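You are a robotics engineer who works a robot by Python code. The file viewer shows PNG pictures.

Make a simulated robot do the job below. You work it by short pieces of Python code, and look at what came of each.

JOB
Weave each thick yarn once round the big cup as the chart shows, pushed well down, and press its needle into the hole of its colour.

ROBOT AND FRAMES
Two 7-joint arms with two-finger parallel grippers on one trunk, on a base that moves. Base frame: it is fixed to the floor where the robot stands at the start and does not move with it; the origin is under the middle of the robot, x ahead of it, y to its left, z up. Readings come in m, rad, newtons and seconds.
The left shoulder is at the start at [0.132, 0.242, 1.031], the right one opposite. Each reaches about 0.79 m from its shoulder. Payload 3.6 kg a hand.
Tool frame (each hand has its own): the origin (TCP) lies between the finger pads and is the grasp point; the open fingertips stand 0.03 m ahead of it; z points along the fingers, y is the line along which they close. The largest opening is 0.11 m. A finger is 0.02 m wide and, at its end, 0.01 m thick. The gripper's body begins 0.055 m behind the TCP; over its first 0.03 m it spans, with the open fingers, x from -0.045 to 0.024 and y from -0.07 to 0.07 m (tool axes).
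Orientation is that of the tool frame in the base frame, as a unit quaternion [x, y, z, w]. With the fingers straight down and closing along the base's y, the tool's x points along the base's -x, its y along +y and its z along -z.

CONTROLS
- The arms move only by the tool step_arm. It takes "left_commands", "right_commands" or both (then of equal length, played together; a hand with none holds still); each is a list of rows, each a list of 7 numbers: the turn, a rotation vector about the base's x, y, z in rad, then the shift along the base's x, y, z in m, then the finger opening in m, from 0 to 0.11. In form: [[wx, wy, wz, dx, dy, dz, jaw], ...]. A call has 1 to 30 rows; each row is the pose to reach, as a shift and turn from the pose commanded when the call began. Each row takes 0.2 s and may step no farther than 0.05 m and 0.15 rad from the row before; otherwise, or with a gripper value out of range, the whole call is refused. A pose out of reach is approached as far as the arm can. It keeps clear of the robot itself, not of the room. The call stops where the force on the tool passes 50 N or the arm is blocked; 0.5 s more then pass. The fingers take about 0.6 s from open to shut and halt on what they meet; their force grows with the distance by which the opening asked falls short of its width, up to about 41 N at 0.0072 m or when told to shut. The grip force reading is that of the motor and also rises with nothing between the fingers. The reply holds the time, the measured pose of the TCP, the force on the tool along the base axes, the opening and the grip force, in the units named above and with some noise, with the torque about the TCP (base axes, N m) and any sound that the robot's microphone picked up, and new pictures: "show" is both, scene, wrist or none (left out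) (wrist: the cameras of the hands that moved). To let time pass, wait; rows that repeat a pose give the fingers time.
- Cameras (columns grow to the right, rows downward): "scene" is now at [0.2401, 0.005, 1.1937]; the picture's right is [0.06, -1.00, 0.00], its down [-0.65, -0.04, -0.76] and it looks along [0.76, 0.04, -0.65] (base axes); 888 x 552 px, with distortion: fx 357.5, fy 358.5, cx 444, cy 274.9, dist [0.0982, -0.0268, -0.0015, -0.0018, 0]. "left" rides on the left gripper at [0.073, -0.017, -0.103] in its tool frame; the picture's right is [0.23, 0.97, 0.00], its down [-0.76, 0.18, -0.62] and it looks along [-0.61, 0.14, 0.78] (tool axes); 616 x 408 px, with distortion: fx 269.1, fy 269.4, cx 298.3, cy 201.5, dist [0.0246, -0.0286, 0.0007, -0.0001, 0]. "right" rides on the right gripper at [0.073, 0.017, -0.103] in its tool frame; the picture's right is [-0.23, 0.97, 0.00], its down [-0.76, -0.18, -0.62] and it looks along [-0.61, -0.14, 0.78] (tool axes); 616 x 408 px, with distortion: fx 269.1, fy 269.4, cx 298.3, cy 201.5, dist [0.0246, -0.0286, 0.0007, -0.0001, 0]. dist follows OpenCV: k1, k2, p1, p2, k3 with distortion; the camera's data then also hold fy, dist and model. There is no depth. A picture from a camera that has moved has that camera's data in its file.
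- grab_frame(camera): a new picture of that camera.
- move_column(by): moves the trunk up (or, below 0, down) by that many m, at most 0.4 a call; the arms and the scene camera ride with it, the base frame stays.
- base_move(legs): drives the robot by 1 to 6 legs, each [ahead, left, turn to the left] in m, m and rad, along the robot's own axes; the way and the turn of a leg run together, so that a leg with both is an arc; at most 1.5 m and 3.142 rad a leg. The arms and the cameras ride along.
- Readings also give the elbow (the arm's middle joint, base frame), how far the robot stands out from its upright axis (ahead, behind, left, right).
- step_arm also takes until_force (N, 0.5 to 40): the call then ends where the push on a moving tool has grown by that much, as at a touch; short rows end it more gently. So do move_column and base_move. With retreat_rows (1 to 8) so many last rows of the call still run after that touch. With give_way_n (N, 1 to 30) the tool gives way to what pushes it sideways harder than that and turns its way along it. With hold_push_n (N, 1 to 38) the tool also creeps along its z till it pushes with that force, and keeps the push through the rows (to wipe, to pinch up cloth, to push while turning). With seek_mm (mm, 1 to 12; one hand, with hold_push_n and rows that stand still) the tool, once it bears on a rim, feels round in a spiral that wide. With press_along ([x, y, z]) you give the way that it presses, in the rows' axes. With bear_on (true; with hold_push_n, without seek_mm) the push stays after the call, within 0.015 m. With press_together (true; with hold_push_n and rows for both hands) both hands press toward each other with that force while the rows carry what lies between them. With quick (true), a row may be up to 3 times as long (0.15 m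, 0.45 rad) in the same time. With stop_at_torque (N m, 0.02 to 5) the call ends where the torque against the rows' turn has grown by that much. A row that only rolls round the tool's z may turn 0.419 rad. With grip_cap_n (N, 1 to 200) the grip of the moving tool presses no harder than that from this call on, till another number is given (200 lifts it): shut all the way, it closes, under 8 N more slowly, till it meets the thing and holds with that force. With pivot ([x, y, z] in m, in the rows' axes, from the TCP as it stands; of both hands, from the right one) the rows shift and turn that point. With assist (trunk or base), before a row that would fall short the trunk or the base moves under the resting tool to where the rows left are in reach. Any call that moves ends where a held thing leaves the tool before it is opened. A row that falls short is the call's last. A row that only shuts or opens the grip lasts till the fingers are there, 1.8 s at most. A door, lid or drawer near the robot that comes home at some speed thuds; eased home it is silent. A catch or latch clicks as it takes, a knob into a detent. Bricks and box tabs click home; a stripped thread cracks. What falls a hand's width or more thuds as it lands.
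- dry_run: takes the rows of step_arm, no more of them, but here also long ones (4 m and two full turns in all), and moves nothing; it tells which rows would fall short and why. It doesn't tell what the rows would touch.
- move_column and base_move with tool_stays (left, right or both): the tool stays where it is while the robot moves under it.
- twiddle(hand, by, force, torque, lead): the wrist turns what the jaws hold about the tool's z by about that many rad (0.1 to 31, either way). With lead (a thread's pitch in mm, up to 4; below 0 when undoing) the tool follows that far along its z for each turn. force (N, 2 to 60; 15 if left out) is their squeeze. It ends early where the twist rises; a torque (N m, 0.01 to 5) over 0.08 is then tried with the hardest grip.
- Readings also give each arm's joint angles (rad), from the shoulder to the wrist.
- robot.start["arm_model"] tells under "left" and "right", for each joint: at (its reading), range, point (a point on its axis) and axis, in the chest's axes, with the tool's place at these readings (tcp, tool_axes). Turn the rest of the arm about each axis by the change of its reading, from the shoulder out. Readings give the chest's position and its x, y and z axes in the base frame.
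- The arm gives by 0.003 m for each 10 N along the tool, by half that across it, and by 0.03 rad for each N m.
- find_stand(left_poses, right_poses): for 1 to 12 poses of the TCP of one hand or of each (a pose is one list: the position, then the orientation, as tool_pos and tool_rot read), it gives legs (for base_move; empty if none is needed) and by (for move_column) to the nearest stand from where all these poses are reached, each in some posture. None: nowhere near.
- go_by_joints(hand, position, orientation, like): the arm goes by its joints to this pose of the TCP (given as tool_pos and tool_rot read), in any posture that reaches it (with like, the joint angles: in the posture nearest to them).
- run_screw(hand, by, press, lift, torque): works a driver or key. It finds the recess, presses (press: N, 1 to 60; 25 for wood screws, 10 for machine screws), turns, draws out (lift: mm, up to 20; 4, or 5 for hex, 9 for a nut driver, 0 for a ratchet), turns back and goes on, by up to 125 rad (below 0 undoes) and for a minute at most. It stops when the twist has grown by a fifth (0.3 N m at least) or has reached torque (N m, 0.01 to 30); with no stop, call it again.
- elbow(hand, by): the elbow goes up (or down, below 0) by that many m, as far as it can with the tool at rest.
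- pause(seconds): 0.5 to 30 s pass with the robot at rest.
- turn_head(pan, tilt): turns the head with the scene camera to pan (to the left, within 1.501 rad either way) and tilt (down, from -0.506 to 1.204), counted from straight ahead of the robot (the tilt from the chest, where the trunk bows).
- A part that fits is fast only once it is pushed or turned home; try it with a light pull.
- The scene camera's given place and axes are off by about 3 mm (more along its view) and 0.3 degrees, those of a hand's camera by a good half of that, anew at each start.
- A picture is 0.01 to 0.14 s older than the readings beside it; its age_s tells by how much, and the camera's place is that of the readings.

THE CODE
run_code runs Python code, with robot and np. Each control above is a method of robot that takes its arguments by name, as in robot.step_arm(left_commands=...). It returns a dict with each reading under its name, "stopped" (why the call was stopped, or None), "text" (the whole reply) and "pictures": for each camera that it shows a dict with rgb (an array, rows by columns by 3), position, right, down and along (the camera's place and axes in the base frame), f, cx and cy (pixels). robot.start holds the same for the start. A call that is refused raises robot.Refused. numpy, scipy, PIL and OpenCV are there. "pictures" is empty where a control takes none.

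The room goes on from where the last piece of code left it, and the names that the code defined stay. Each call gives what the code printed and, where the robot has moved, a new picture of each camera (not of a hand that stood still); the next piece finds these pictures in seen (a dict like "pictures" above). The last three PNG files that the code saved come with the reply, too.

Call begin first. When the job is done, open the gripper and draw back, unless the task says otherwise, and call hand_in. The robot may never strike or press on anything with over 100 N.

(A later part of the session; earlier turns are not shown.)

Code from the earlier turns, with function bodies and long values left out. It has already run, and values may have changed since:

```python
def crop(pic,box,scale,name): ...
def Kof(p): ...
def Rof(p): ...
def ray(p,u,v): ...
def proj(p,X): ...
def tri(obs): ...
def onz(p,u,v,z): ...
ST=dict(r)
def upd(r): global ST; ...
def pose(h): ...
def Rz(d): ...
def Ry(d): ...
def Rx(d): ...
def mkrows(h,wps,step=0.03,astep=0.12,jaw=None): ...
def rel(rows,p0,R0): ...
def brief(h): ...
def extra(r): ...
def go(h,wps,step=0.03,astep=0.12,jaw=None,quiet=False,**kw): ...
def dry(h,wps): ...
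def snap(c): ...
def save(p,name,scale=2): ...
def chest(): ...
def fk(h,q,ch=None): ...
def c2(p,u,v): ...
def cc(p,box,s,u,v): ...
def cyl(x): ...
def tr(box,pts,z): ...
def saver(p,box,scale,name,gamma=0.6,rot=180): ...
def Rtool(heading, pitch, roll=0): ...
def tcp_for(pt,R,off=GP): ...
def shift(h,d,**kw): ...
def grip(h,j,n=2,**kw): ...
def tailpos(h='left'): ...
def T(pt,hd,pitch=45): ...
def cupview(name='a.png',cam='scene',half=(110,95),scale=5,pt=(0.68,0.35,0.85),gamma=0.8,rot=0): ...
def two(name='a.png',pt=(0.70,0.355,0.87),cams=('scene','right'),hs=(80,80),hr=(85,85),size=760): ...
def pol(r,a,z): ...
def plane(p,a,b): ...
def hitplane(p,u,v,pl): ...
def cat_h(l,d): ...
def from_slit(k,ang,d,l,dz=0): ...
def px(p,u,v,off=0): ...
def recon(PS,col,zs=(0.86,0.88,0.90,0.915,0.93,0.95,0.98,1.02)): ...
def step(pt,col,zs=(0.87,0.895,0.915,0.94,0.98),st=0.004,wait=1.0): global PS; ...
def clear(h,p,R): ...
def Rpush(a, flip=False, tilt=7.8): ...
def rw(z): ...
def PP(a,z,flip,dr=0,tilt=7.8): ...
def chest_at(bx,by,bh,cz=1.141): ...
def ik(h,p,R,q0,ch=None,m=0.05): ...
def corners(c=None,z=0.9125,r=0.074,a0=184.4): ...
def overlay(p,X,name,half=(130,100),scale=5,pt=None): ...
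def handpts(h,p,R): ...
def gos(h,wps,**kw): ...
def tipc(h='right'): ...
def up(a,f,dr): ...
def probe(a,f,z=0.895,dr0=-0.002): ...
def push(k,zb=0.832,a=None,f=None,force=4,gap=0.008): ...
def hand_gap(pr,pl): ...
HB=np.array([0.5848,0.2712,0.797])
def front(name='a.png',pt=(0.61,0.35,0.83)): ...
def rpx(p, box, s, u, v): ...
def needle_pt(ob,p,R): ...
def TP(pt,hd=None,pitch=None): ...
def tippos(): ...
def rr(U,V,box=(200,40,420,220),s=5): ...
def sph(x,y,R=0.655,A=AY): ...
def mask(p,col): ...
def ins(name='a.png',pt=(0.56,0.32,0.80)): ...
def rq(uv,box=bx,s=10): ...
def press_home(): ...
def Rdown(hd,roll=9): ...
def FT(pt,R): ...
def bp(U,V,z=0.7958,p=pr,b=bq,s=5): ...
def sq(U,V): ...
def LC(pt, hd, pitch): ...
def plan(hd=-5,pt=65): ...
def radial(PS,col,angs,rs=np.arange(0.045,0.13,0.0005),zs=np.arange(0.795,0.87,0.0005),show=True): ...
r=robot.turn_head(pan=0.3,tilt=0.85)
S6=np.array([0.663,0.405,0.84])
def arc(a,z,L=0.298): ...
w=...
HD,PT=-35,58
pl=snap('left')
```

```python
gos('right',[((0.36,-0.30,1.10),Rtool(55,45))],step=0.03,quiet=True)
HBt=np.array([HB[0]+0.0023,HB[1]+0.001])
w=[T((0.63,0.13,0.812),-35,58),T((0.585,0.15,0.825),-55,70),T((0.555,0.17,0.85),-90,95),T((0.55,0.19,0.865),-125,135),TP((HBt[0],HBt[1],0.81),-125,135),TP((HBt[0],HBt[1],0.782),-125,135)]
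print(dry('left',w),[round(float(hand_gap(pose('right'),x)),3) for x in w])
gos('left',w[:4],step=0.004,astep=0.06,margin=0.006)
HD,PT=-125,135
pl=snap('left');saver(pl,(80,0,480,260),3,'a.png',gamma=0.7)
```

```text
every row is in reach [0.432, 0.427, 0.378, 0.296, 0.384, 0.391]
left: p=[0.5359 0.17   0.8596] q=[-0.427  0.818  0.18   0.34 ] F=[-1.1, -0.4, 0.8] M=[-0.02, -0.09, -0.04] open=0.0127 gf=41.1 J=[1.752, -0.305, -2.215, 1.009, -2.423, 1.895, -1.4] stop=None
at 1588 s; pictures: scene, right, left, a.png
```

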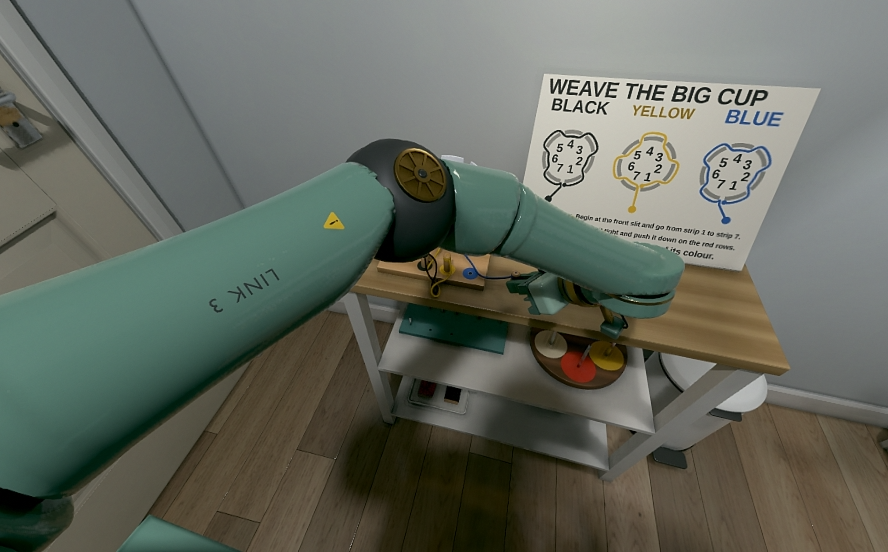

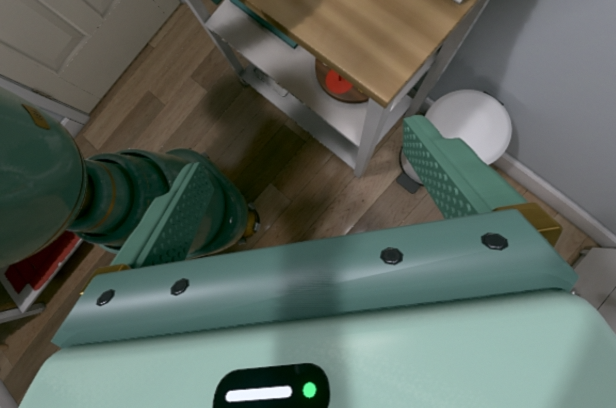

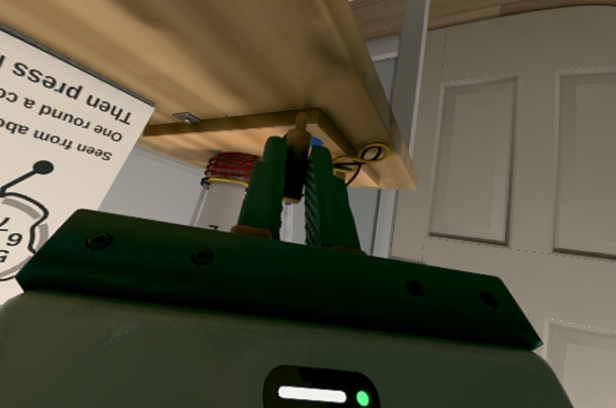

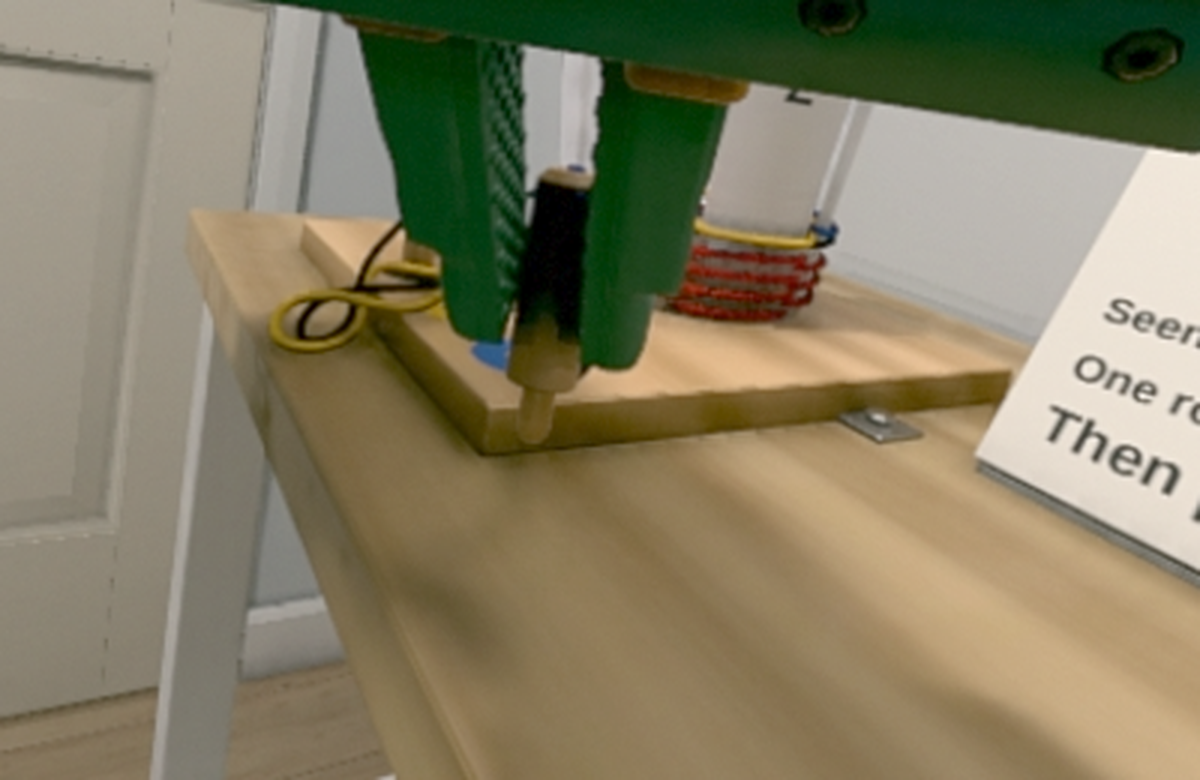

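```python
import inspect
print(tippos(), tailpos(), HBt, HD, PT)
ps=snap('scene'); pl=snap('left')
save(ps,'s.png',1.5); save(pl,'l.png',2)
```

```text
[0.5489 0.1874 0.8119] [0.5486 0.1884 0.8648] [0.5871 0.2722] -125 135
at 1588 s; pictures: s.png, l.png
```

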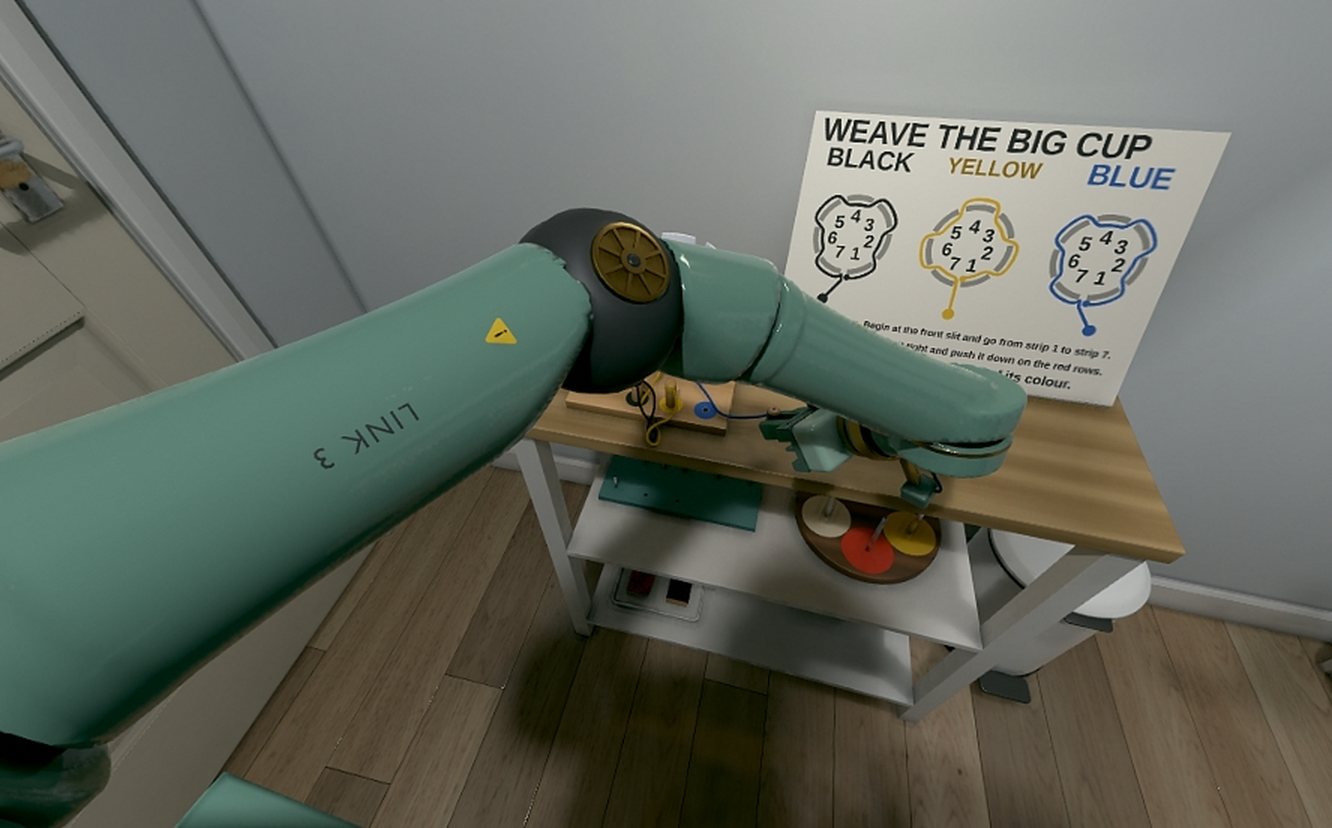

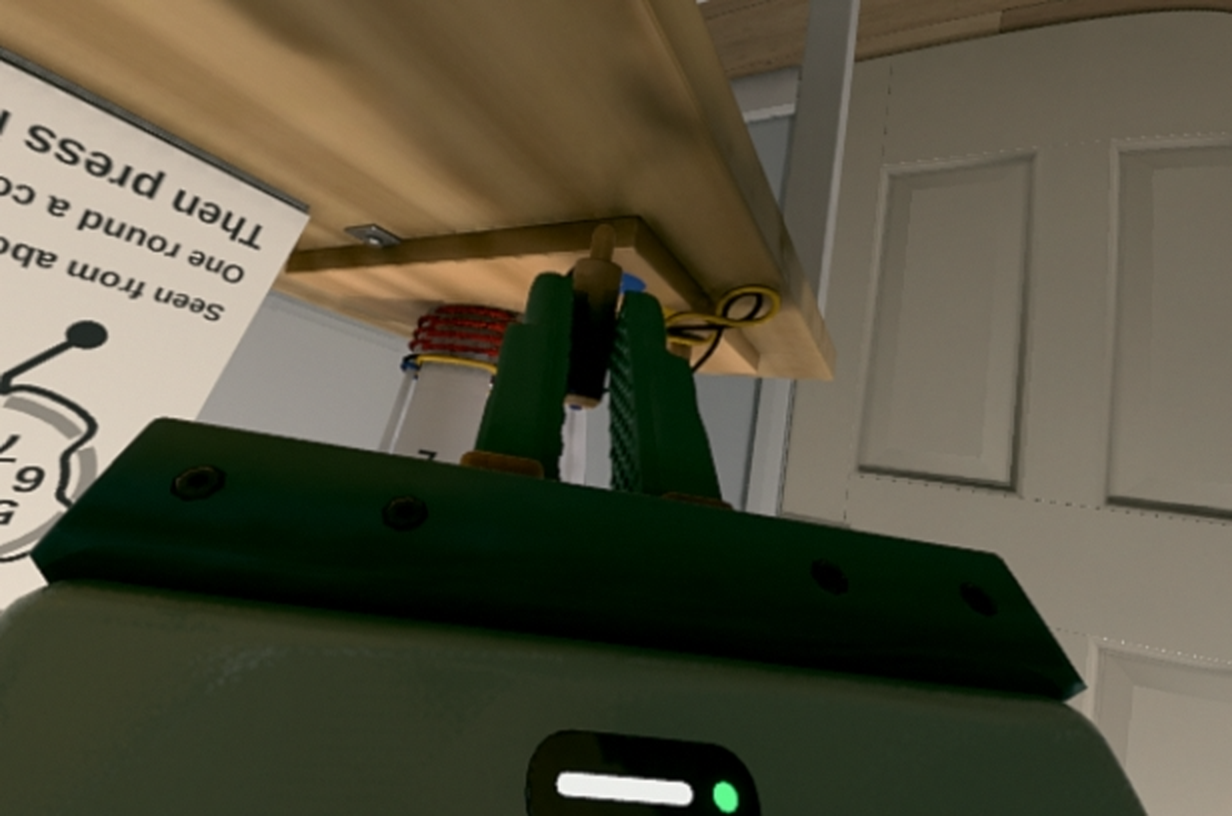

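```python
p=cupview('a.png',half=(70,45),scale=9,pt=(0.58,0.27,0.81))
print(pose('left')[0],pose('right')[0])
```

```text
[0.5359 0.17   0.8596] [ 0.3592 -0.3026  1.0997]
at 1588 s; pictures: a.png
```

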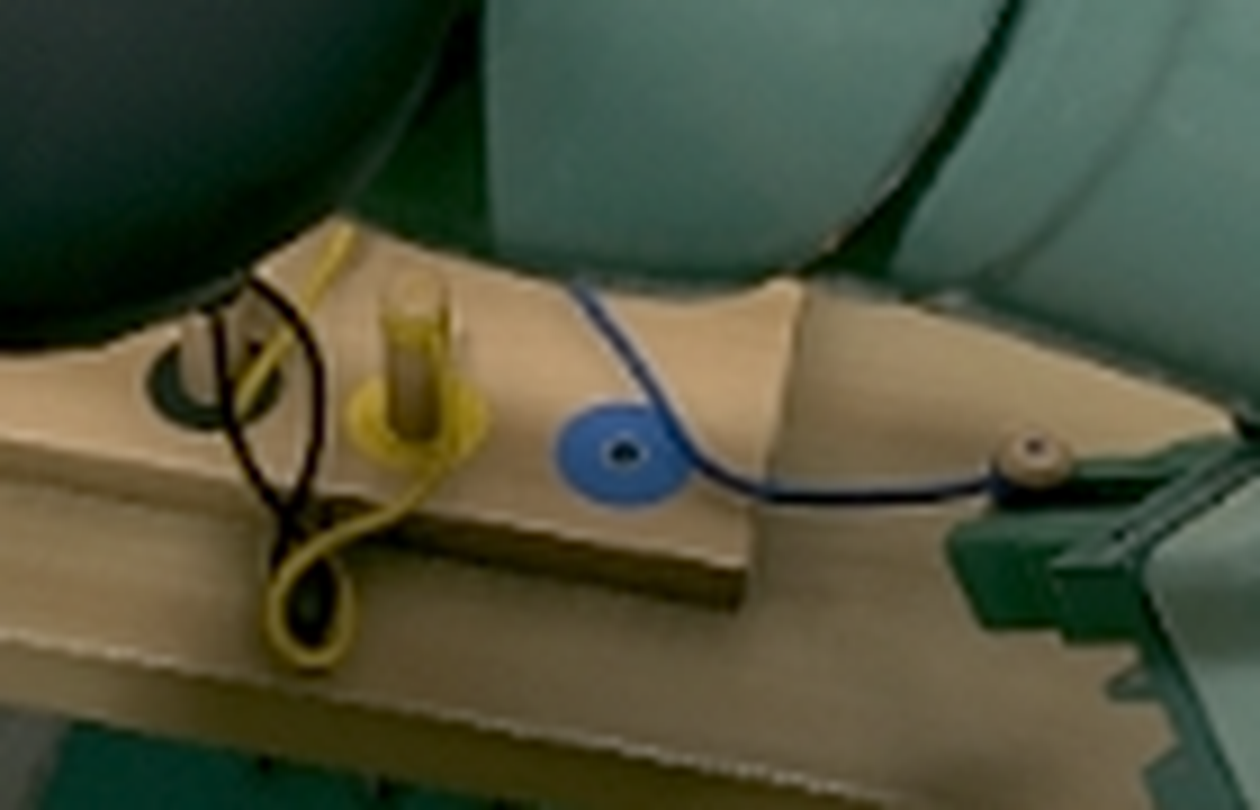

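```python
r=gos('left',[TP((0.59,0.185,0.815)),TP((0.625,0.19,0.815)),TP((0.625,0.225,0.812))],step=0.008,margin=0.003)
print(tippos())
p=cupview('a.png',half=(70,45),scale=9,pt=(0.58,0.27,0.81))
pl=snap('left');saver(pl,(130,0,450,240),3,'b.png')
```

```text
NOT MOVED: left hand would fall short: row 2 (row 2: joint 2, 5 at its end (1 is at the shoulder); short by 0.013 m and 0.0 rad; another posture of the arm reaches the last pose; with assist the robot looks for a place from which the rows are in reach)
Traceback (most recent call last):
  File "code208", line 1, in <module>
    r=gos('left',[TP((0.59,0.185,0.815)),TP((0.625,0.19,0.815)),TP((0.625,0.225,0.812))],step=0.008,margin=0.003)
  File "code70", line 11, in gos
    if r is None: raise RuntimeError('move refused by own check')
                  ^^^^^^^^^^^^^^^^^^^^^^^^^^^^^^^^^^^^^^^^^^^^^^^
RuntimeError: move refused by own check
at 1588 s; pictures: scene
```

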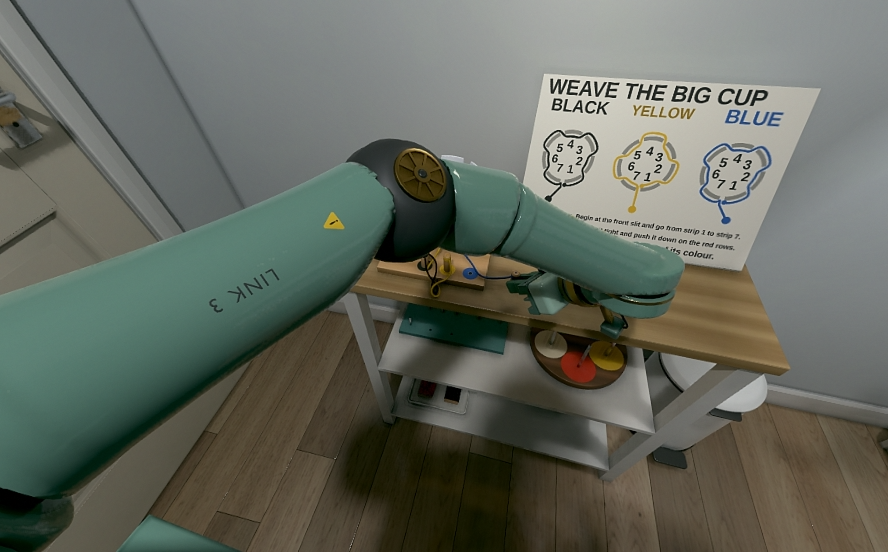

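```python
for w in [[(0.59,0.185,0.815)],[(0.59,0.19,0.815),(0.61,0.21,0.815)],[(0.59,0.19,0.815),(0.615,0.225,0.815)],[(0.59,0.19,0.815),(0.62,0.24,0.815)],[(0.59,0.19,0.815),(0.605,0.215,0.815),(0.605,0.245,0.815)]]:
    print(w,dry('left',[TP(q) for q in w]))
print(ST['left_joints'] if 'left_joints' in ST else [k for k in ST])
```

```text
[(0.59, 0.185, 0.815)] every row is in reach
[(0.59, 0.19, 0.815), (0.61, 0.21, 0.815)] every row is in reach
[(0.59, 0.19, 0.815), (0.615, 0.225, 0.815)] every row is in reach
[(0.59, 0.19, 0.815), (0.62, 0.24, 0.815)] every row is in reach
[(0.59, 0.19, 0.815), (0.605, 0.215, 0.815), (0.605, 0.245, 0.815)] every row is in reach
['stopped', 'text', 't', 'left_tool_pos', 'left_tool_rot', 'left_ft_force', 'left_moment', 'left_opening', 'left_gripper_force', 'left_joint angles', 'left_elbow', 'right_tool_pos', 'right_tool_rot', 'right_ft_force', 'right_moment', 'right_opening', 'right_gripper_force', 'right_joint angles', 'right_elbow', "left joints allow a turn about the tool's z of", 'trunk travel left (down, up)', 'robot x, y, heading', 'stands out', 'chest position', 'chest axes', 'head pan, tilt', 'pictures']
at 1588 s; pictures: scene
```

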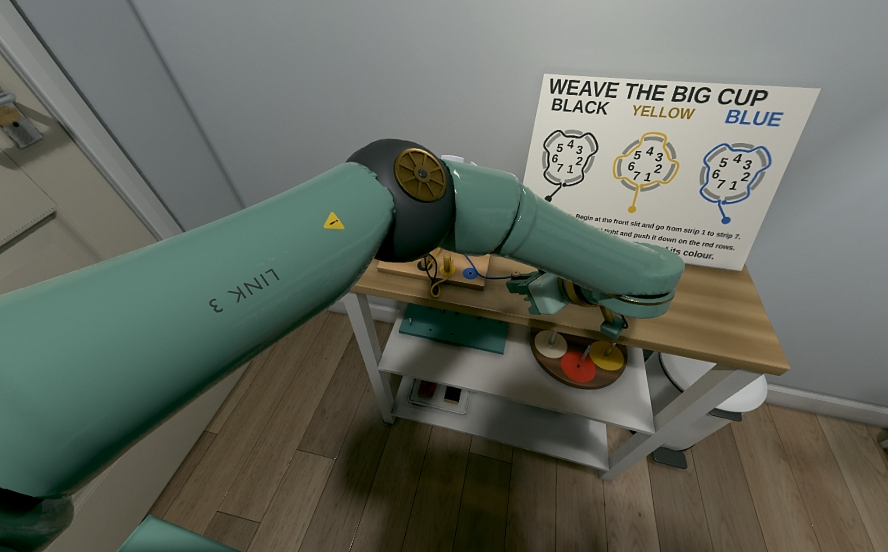

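```python
r=gos('left',[TP((0.59,0.19,0.815)),TP((0.61,0.21,0.815)),TP((0.61,0.235,0.812))],step=0.008,margin=0.003)
print(tippos())
p=cupview('a.png',half=(70,45),scale=9,pt=(0.58,0.27,0.81))
pl=snap('left');saver(pl,(130,0,450,240),3,'b.png')
```

```text
left: p=[0.5976 0.2192 0.8618] q=[-0.427  0.819  0.179  0.34 ] F=[1.1, 0.5, 0.0] M=[0.01, -0.05, 0.02] open=0.0127 gf=41.4 J=[1.702, -0.229, -2.194, 0.831, -2.447, 1.78, -1.543] stop=None
[0.6106 0.2365 0.8141]
at 1592 s; pictures: scene, left, a.png, b.png
```

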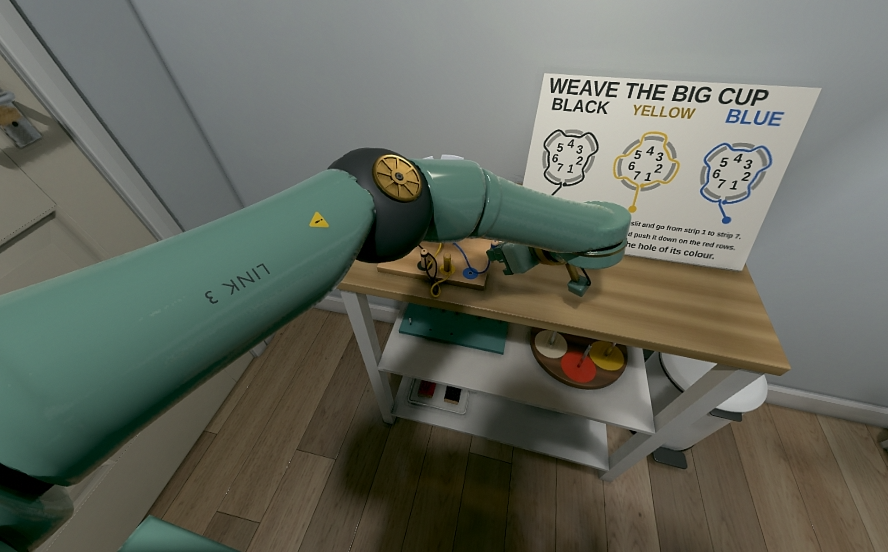

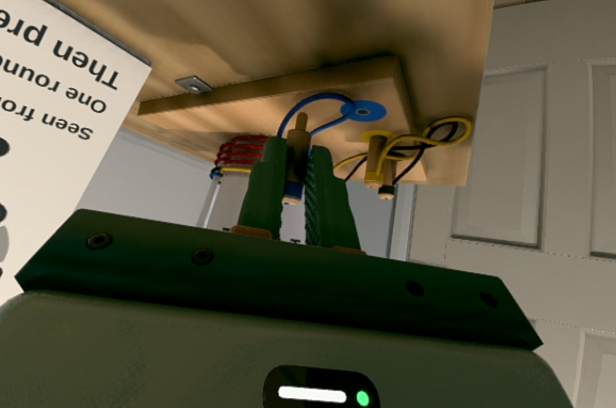

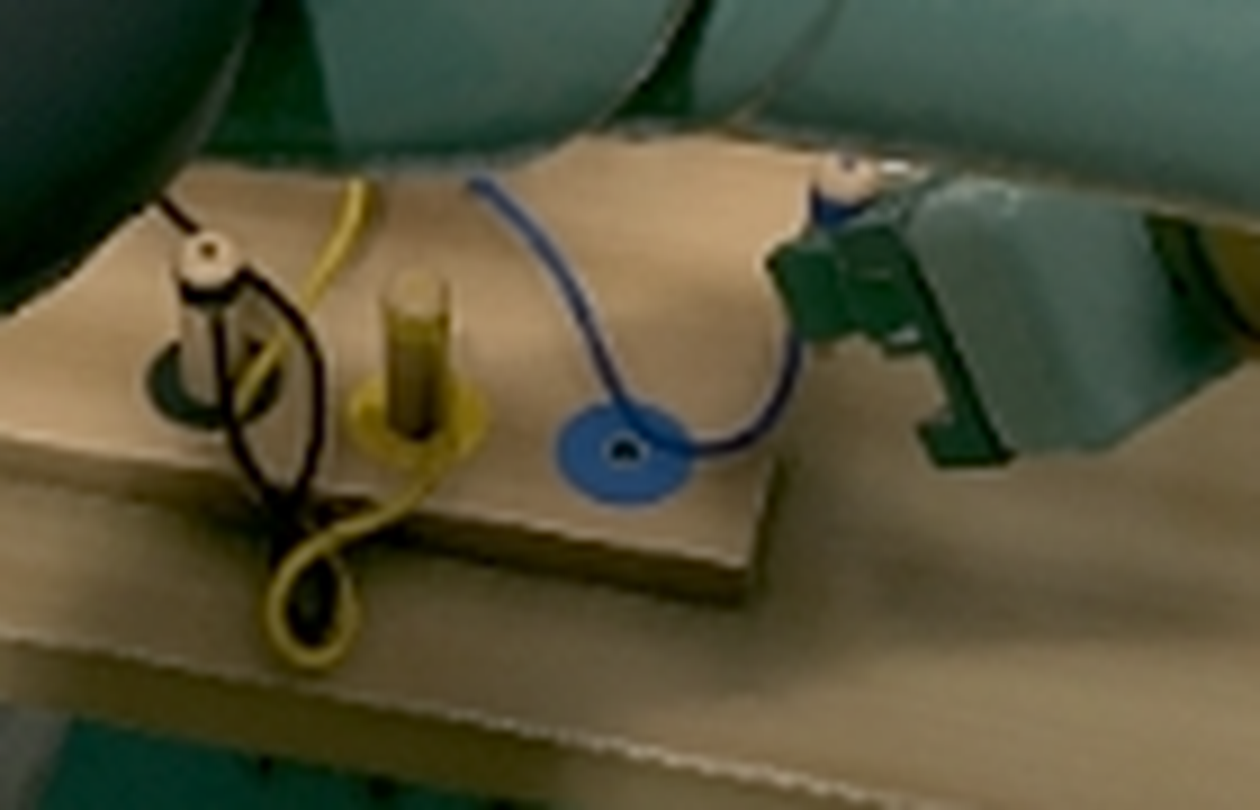

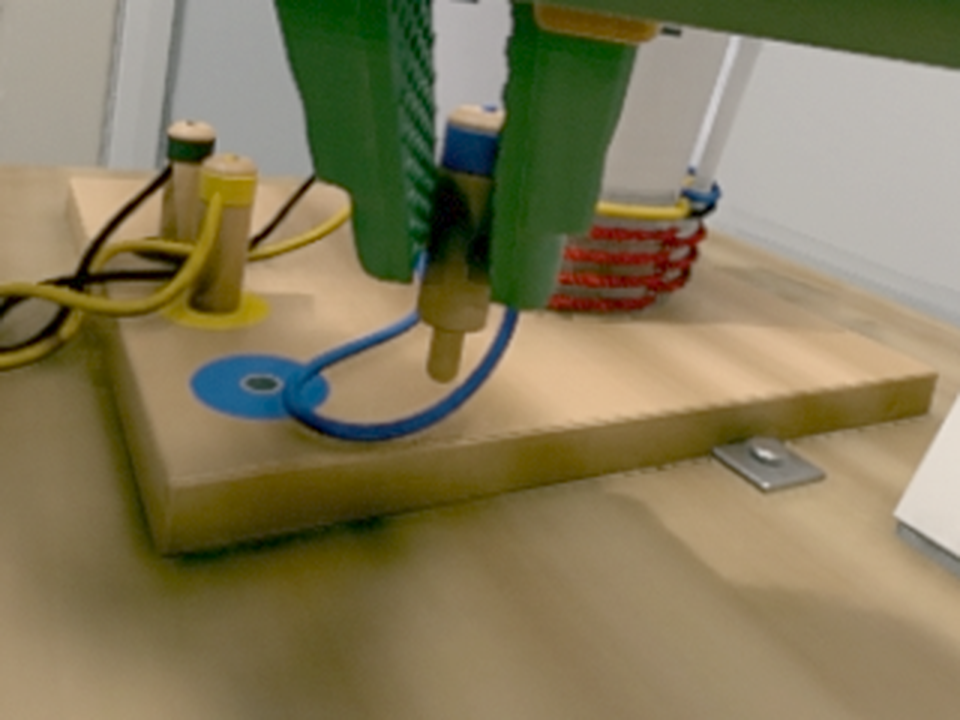

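```python
r=gos('left',[TP((0.61,0.26,0.822)),TP((0.598,0.272,0.822)),TP((HBt[0],HBt[1],0.818))],step=0.005,margin=0.003)
print(tippos())
p=cupview('a.png',half=(70,45),scale=9,pt=(0.58,0.27,0.81))
pl=snap('left');saver(pl,(130,0,450,240),3,'b.png')
```

```text
left: p=[0.5737 0.2542 0.8636] q=[-0.429  0.818  0.176  0.339] F=[-0.5, -0.3, -0.7] M=[-0.02, 0.0, 0.0] open=0.0127 gf=41.0 J=[1.792, -0.072, -2.203, 1.161, -2.473, 1.801, -1.396] stop=None
[0.5868 0.2712 0.8158]
at 1595 s; pictures: scene, left, a.png, b.png
```

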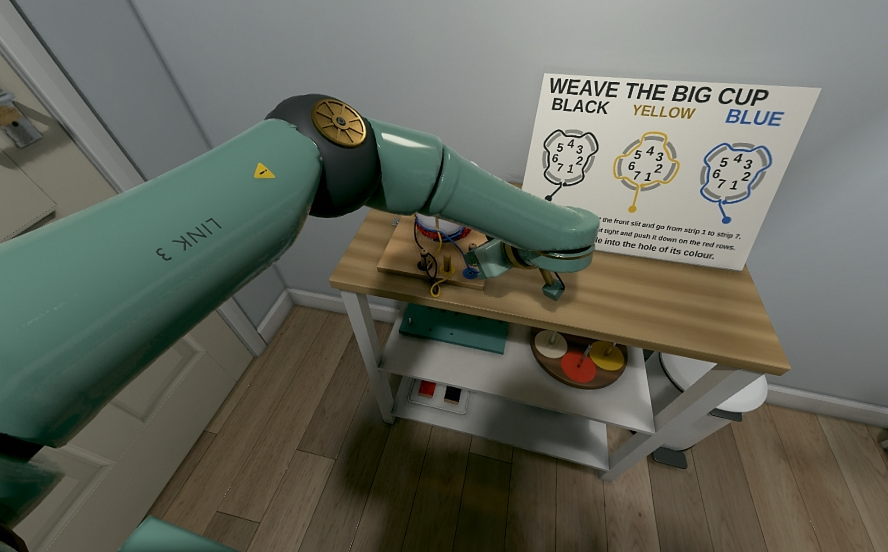

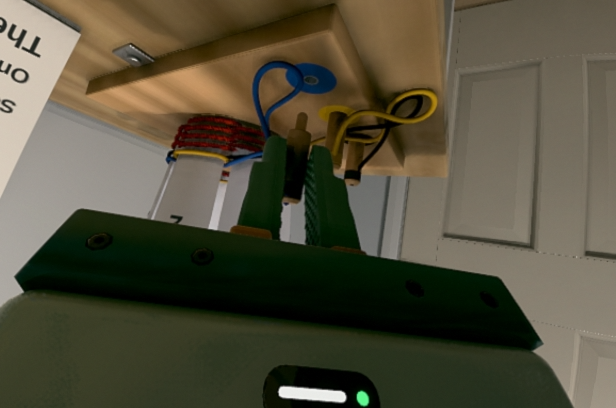

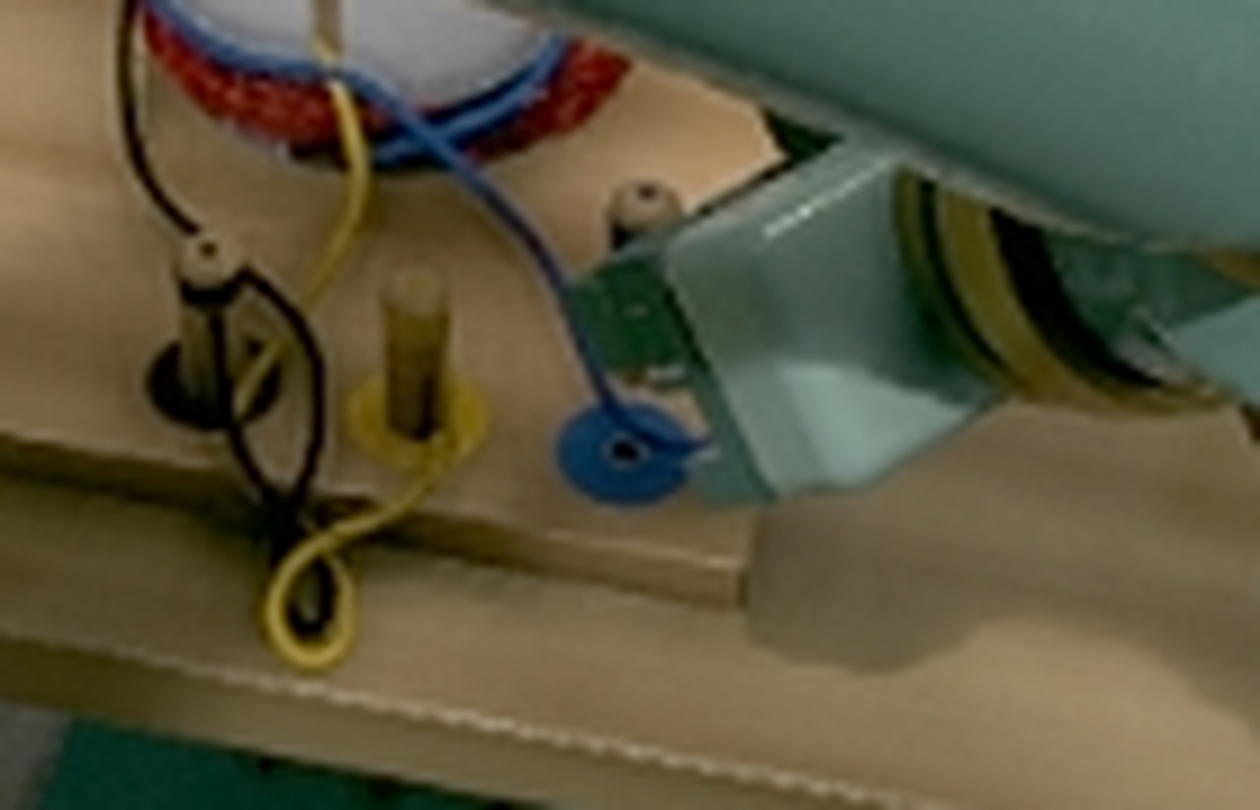

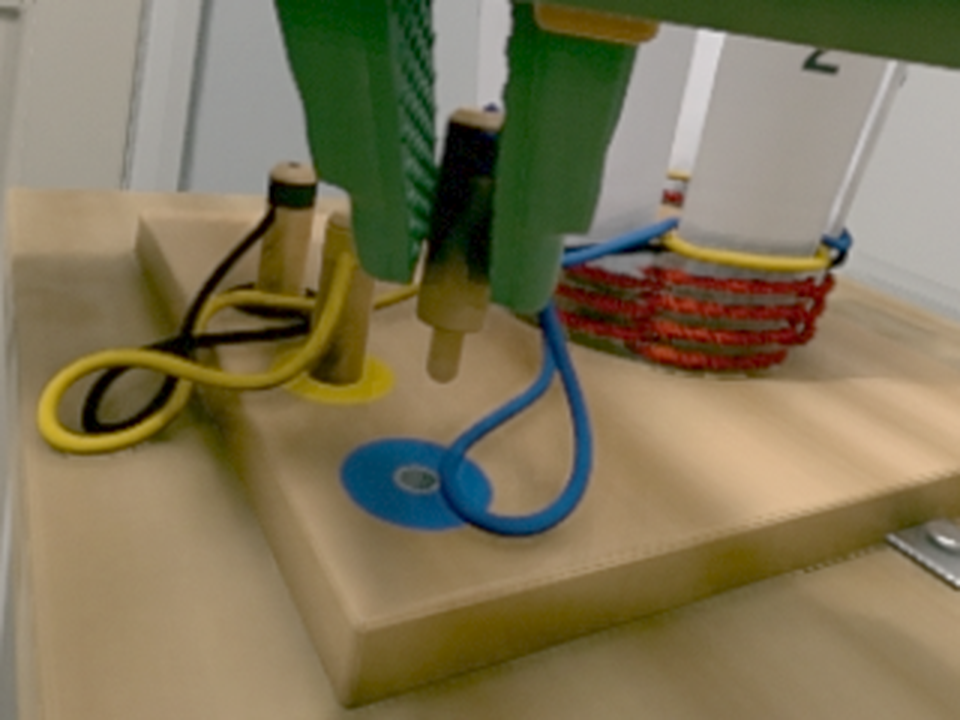

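```python
bx=(230,40,350,140)
saver(pl,bx,9,'b.png')
def q3(U,V,z): return onz(pl,450-U/3-0.5,240-V/3-0.5,z)
print('hole',q3(417,480,0.794))
for U,V in [(500,415),(470,438),(450,470),(453,495),(480,518),(520,527),(565,505),(583,460)]:
    print(U,V,q3(U,V,0.796))
print('tip',proj(pl,tippos()), 450-442/3-0.5,240-382/3-0.5)
```

```text
hole [0.5874 0.2753 0.794 ]
500 415 [0.6156 0.2927 0.796 ]
470 438 [0.6037 0.2847 0.796 ]
450 470 [0.594  0.2743 0.796 ]
453 495 [0.591  0.2666 0.796 ]
480 518 [0.593  0.2592 0.796 ]
520 527 [0.5994 0.2553 0.796 ]
565 505 [0.612  0.2594 0.796 ]
583 460 [0.6253 0.2725 0.796 ]
tip [[302.7151 110.4439]] 302.16666666666663 112.16666666666667
at 1595 s; pictures: b.png
```

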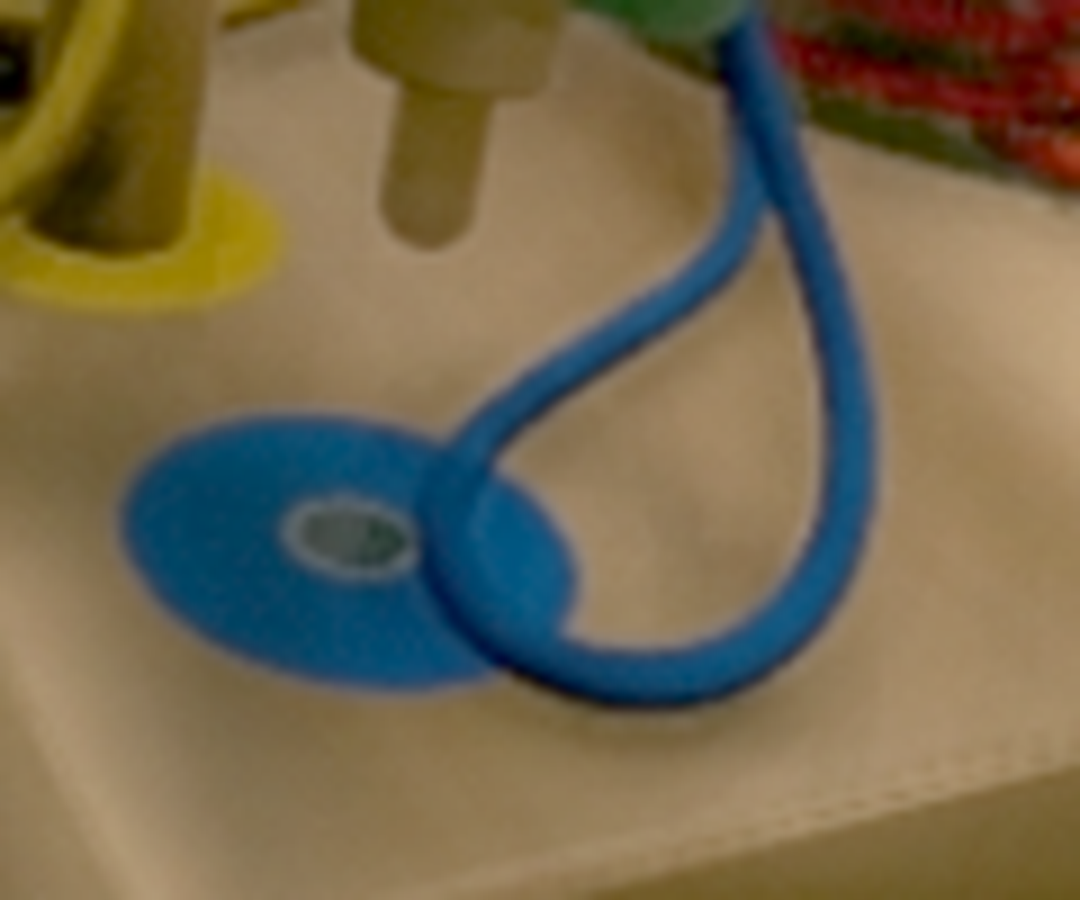

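```python
r=gos('left',[TP((0.581,0.269,0.812)),TP((0.581,0.269,0.801))],step=0.004,margin=0.003)
print(tippos())
r=shift('left',(0,0,-0.008),step=0.001,until_force=1.5)
print(tippos())
upd(robot.pause(seconds=0.5));print(ST['left_mean force'],tippos())
pl=snap('left');saver(pl,(230,60,350,160),9,'b.png')
```

```text
left: p=[0.567  0.2527 0.8513] q=[-0.425  0.821  0.174  0.34 ] F=[-0.4, -0.1, -0.3] M=[0.03, 0.03, 0.02] open=0.0127 gf=40.9 J=[1.766, -0.075, -2.213, 1.168, -2.485, 1.787, -1.367] stop=None
[0.5803 0.2695 0.8035]
["stopped in row 9 (left hand): the force on the tool changed by as much as was asked; the commanded pose now lies on the row's line, as far along as the tool got"]
left: p=[0.5681 0.2529 0.8433] q=[-0.425  0.821  0.175  0.339] F=[-0.3, 0.9, 1.8] M=[0.05, -0.01, 0.01] open=0.0127 gf=41.3 J=[1.749, -0.084, -2.218, 1.147, -2.489, 1.778, -1.363] stop=stopped in row 9 (left hand): the force on the tool changed by as much as was asked; the commanded pose now lies on the row's line, as far along as the tool got
[0.5812 0.2697 0.7955]
[-0.13, 0.02, 1.84] [0.5813 0.2698 0.7955]
at 1599 s; pictures: scene, left, b.png
```

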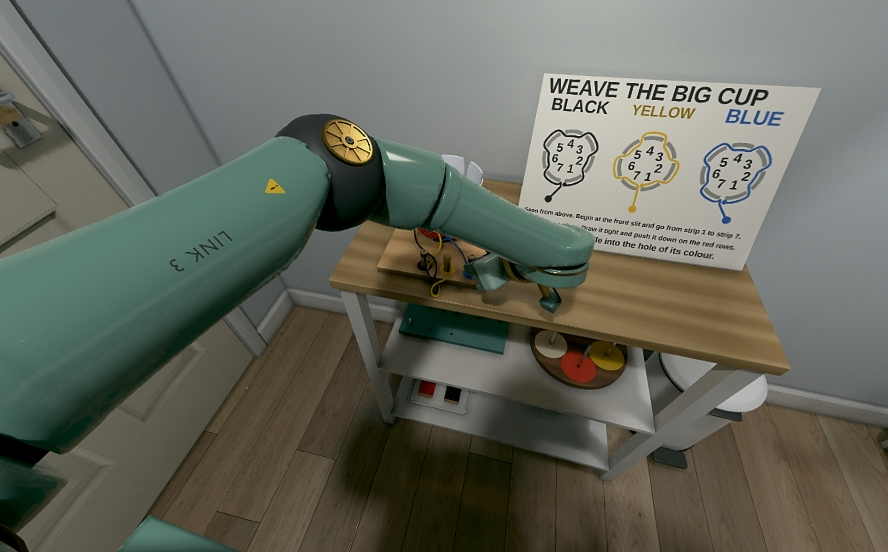

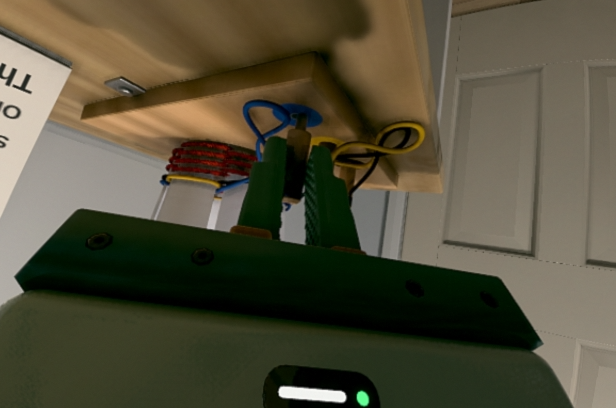

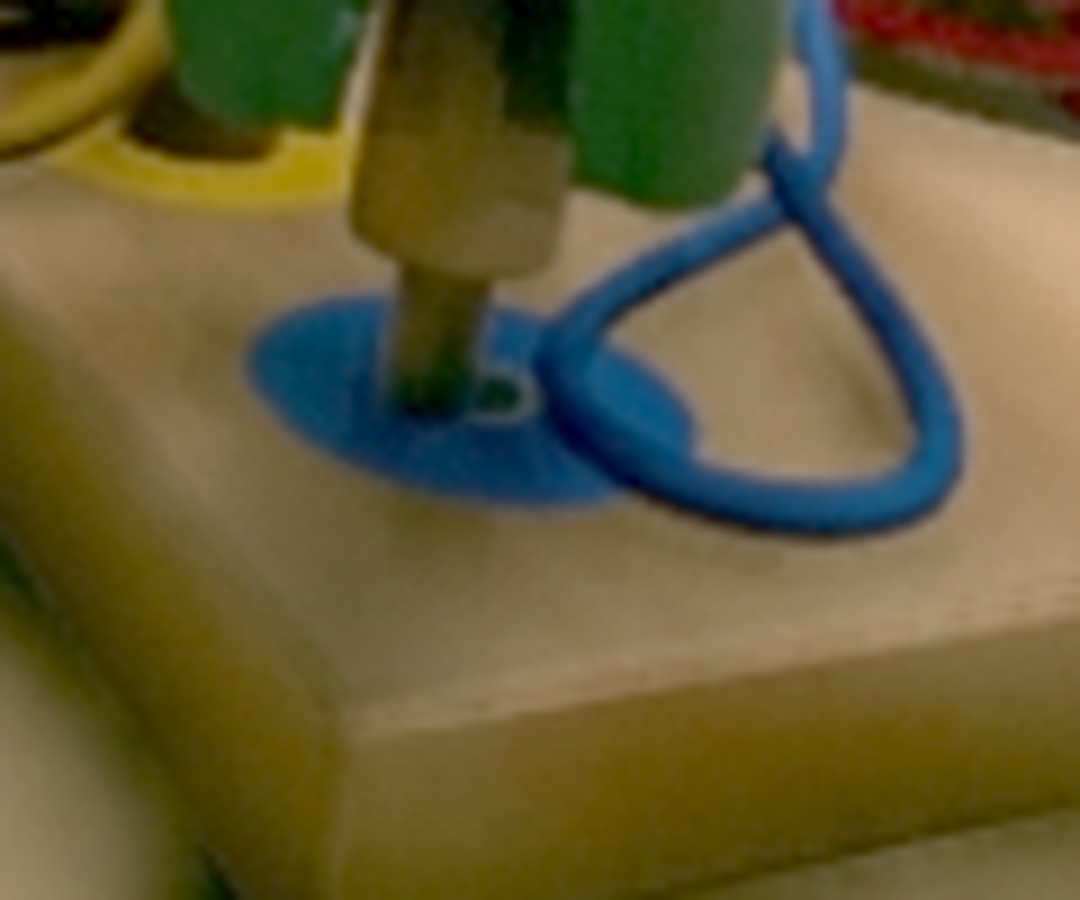

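```python
r=shift('left',(0,0,0.002),step=0.001)
print(tippos())
p0,R0=pose('left')
r=gos('left',[(p0+np.array([0.026,0,0]),R0)],step=0.002,margin=0.002,until_force=4)
print(tippos())
pl=snap('left');saver(pl,(230,60,350,160),9,'b.png')
```

```text
left: p=[0.5672 0.2528 0.8466] q=[-0.426  0.821  0.175  0.339] F=[0.1, 0.4, -0.2] M=[-0.01, 0.01, 0.04] open=0.0127 gf=41.4 J=[1.759, -0.079, -2.217, 1.161, -2.485, 1.78, -1.363] stop=None
[0.5803 0.2696 0.7987]
left: p=[0.5935 0.2542 0.8453] q=[-0.425  0.821  0.175  0.34 ] F=[0.7, -0.1, 0.2] M=[-0.01, 0.02, 0.02] open=0.0127 gf=41.0 J=[1.719, -0.117, -2.213, 0.99, -2.461, 1.73, -1.449] stop=None
[0.6067 0.2711 0.7975]
at 1603 s; pictures: scene, left, b.png
```

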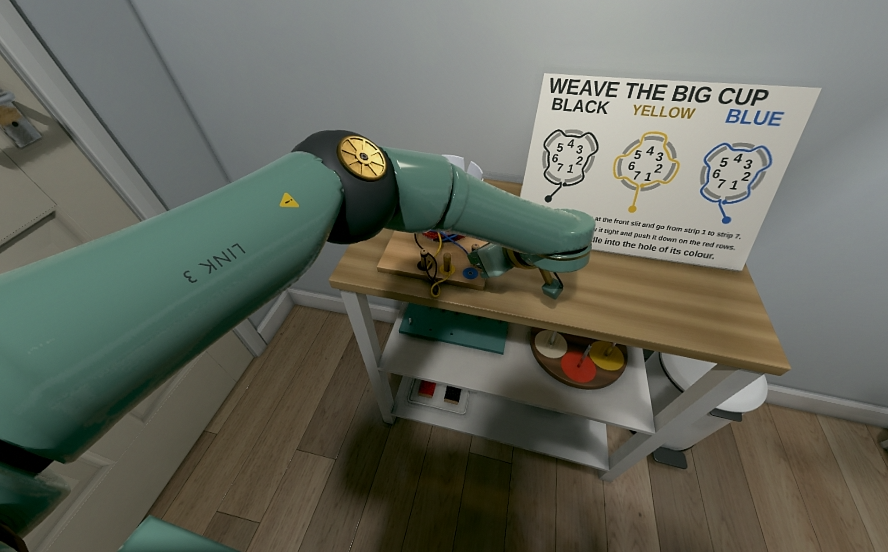

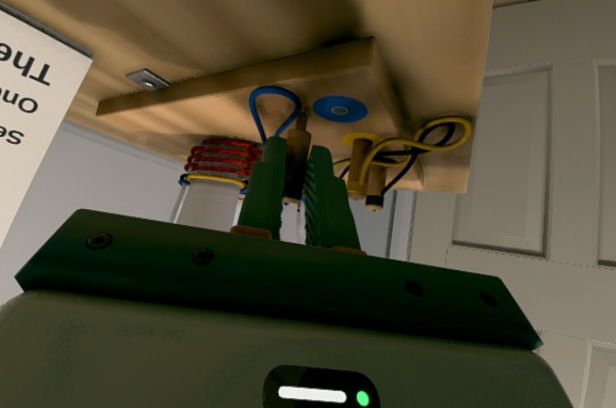

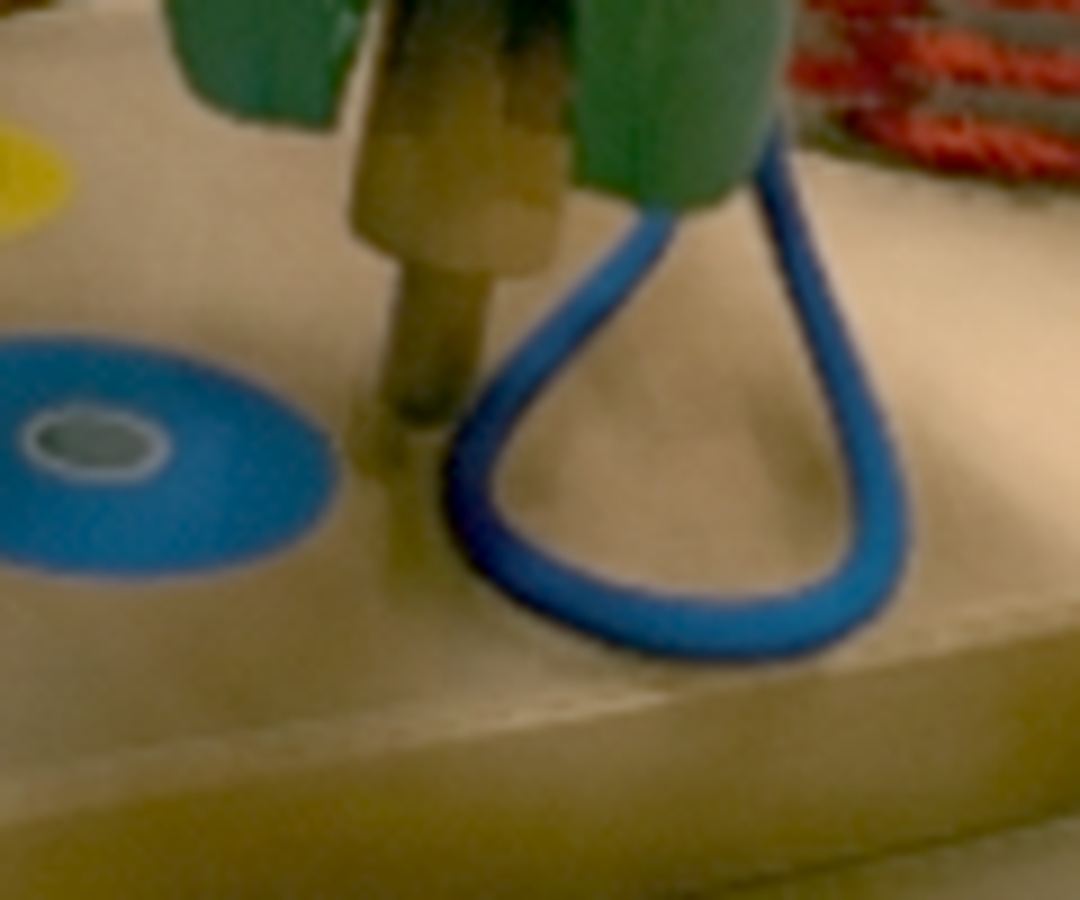

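```python
r=gos('left',[TP((0.598,0.272,0.801)),TP((HBt[0],HBt[1],0.802))],step=0.002,margin=0.002)
upd(robot.pause(seconds=0.5));print(tippos())
pl=snap('left');bx=(260,70,350,160);saver(pl,bx,10,'b.png')
def rq2(uv): return ((bx[2]-uv[0]-0.5)*10,(bx[3]-uv[1]-0.5)*10)
t=tippos()
print('tip',rq2(proj(pl,t)[0]),'below',rq2(proj(pl,(t[0],t[1],0.7957))[0]))
```

```text
left: p=[0.5735 0.2544 0.8506] q=[-0.428  0.819  0.176  0.338] F=[0.4, 0.3, 0.8] M=[0.02, 0.0, 0.02] open=0.0127 gf=41.5 J=[1.765, -0.086, -2.218, 1.129, -2.468, 1.773, -1.381] stop=None
[0.5864 0.2712 0.8025]
tip (np.float64(448.98251906924145), np.float64(462.3409190172137)) below (np.float64(430.0305153046719), np.float64(574.6900407925809))
at 1606 s; pictures: scene, left, b.png
```

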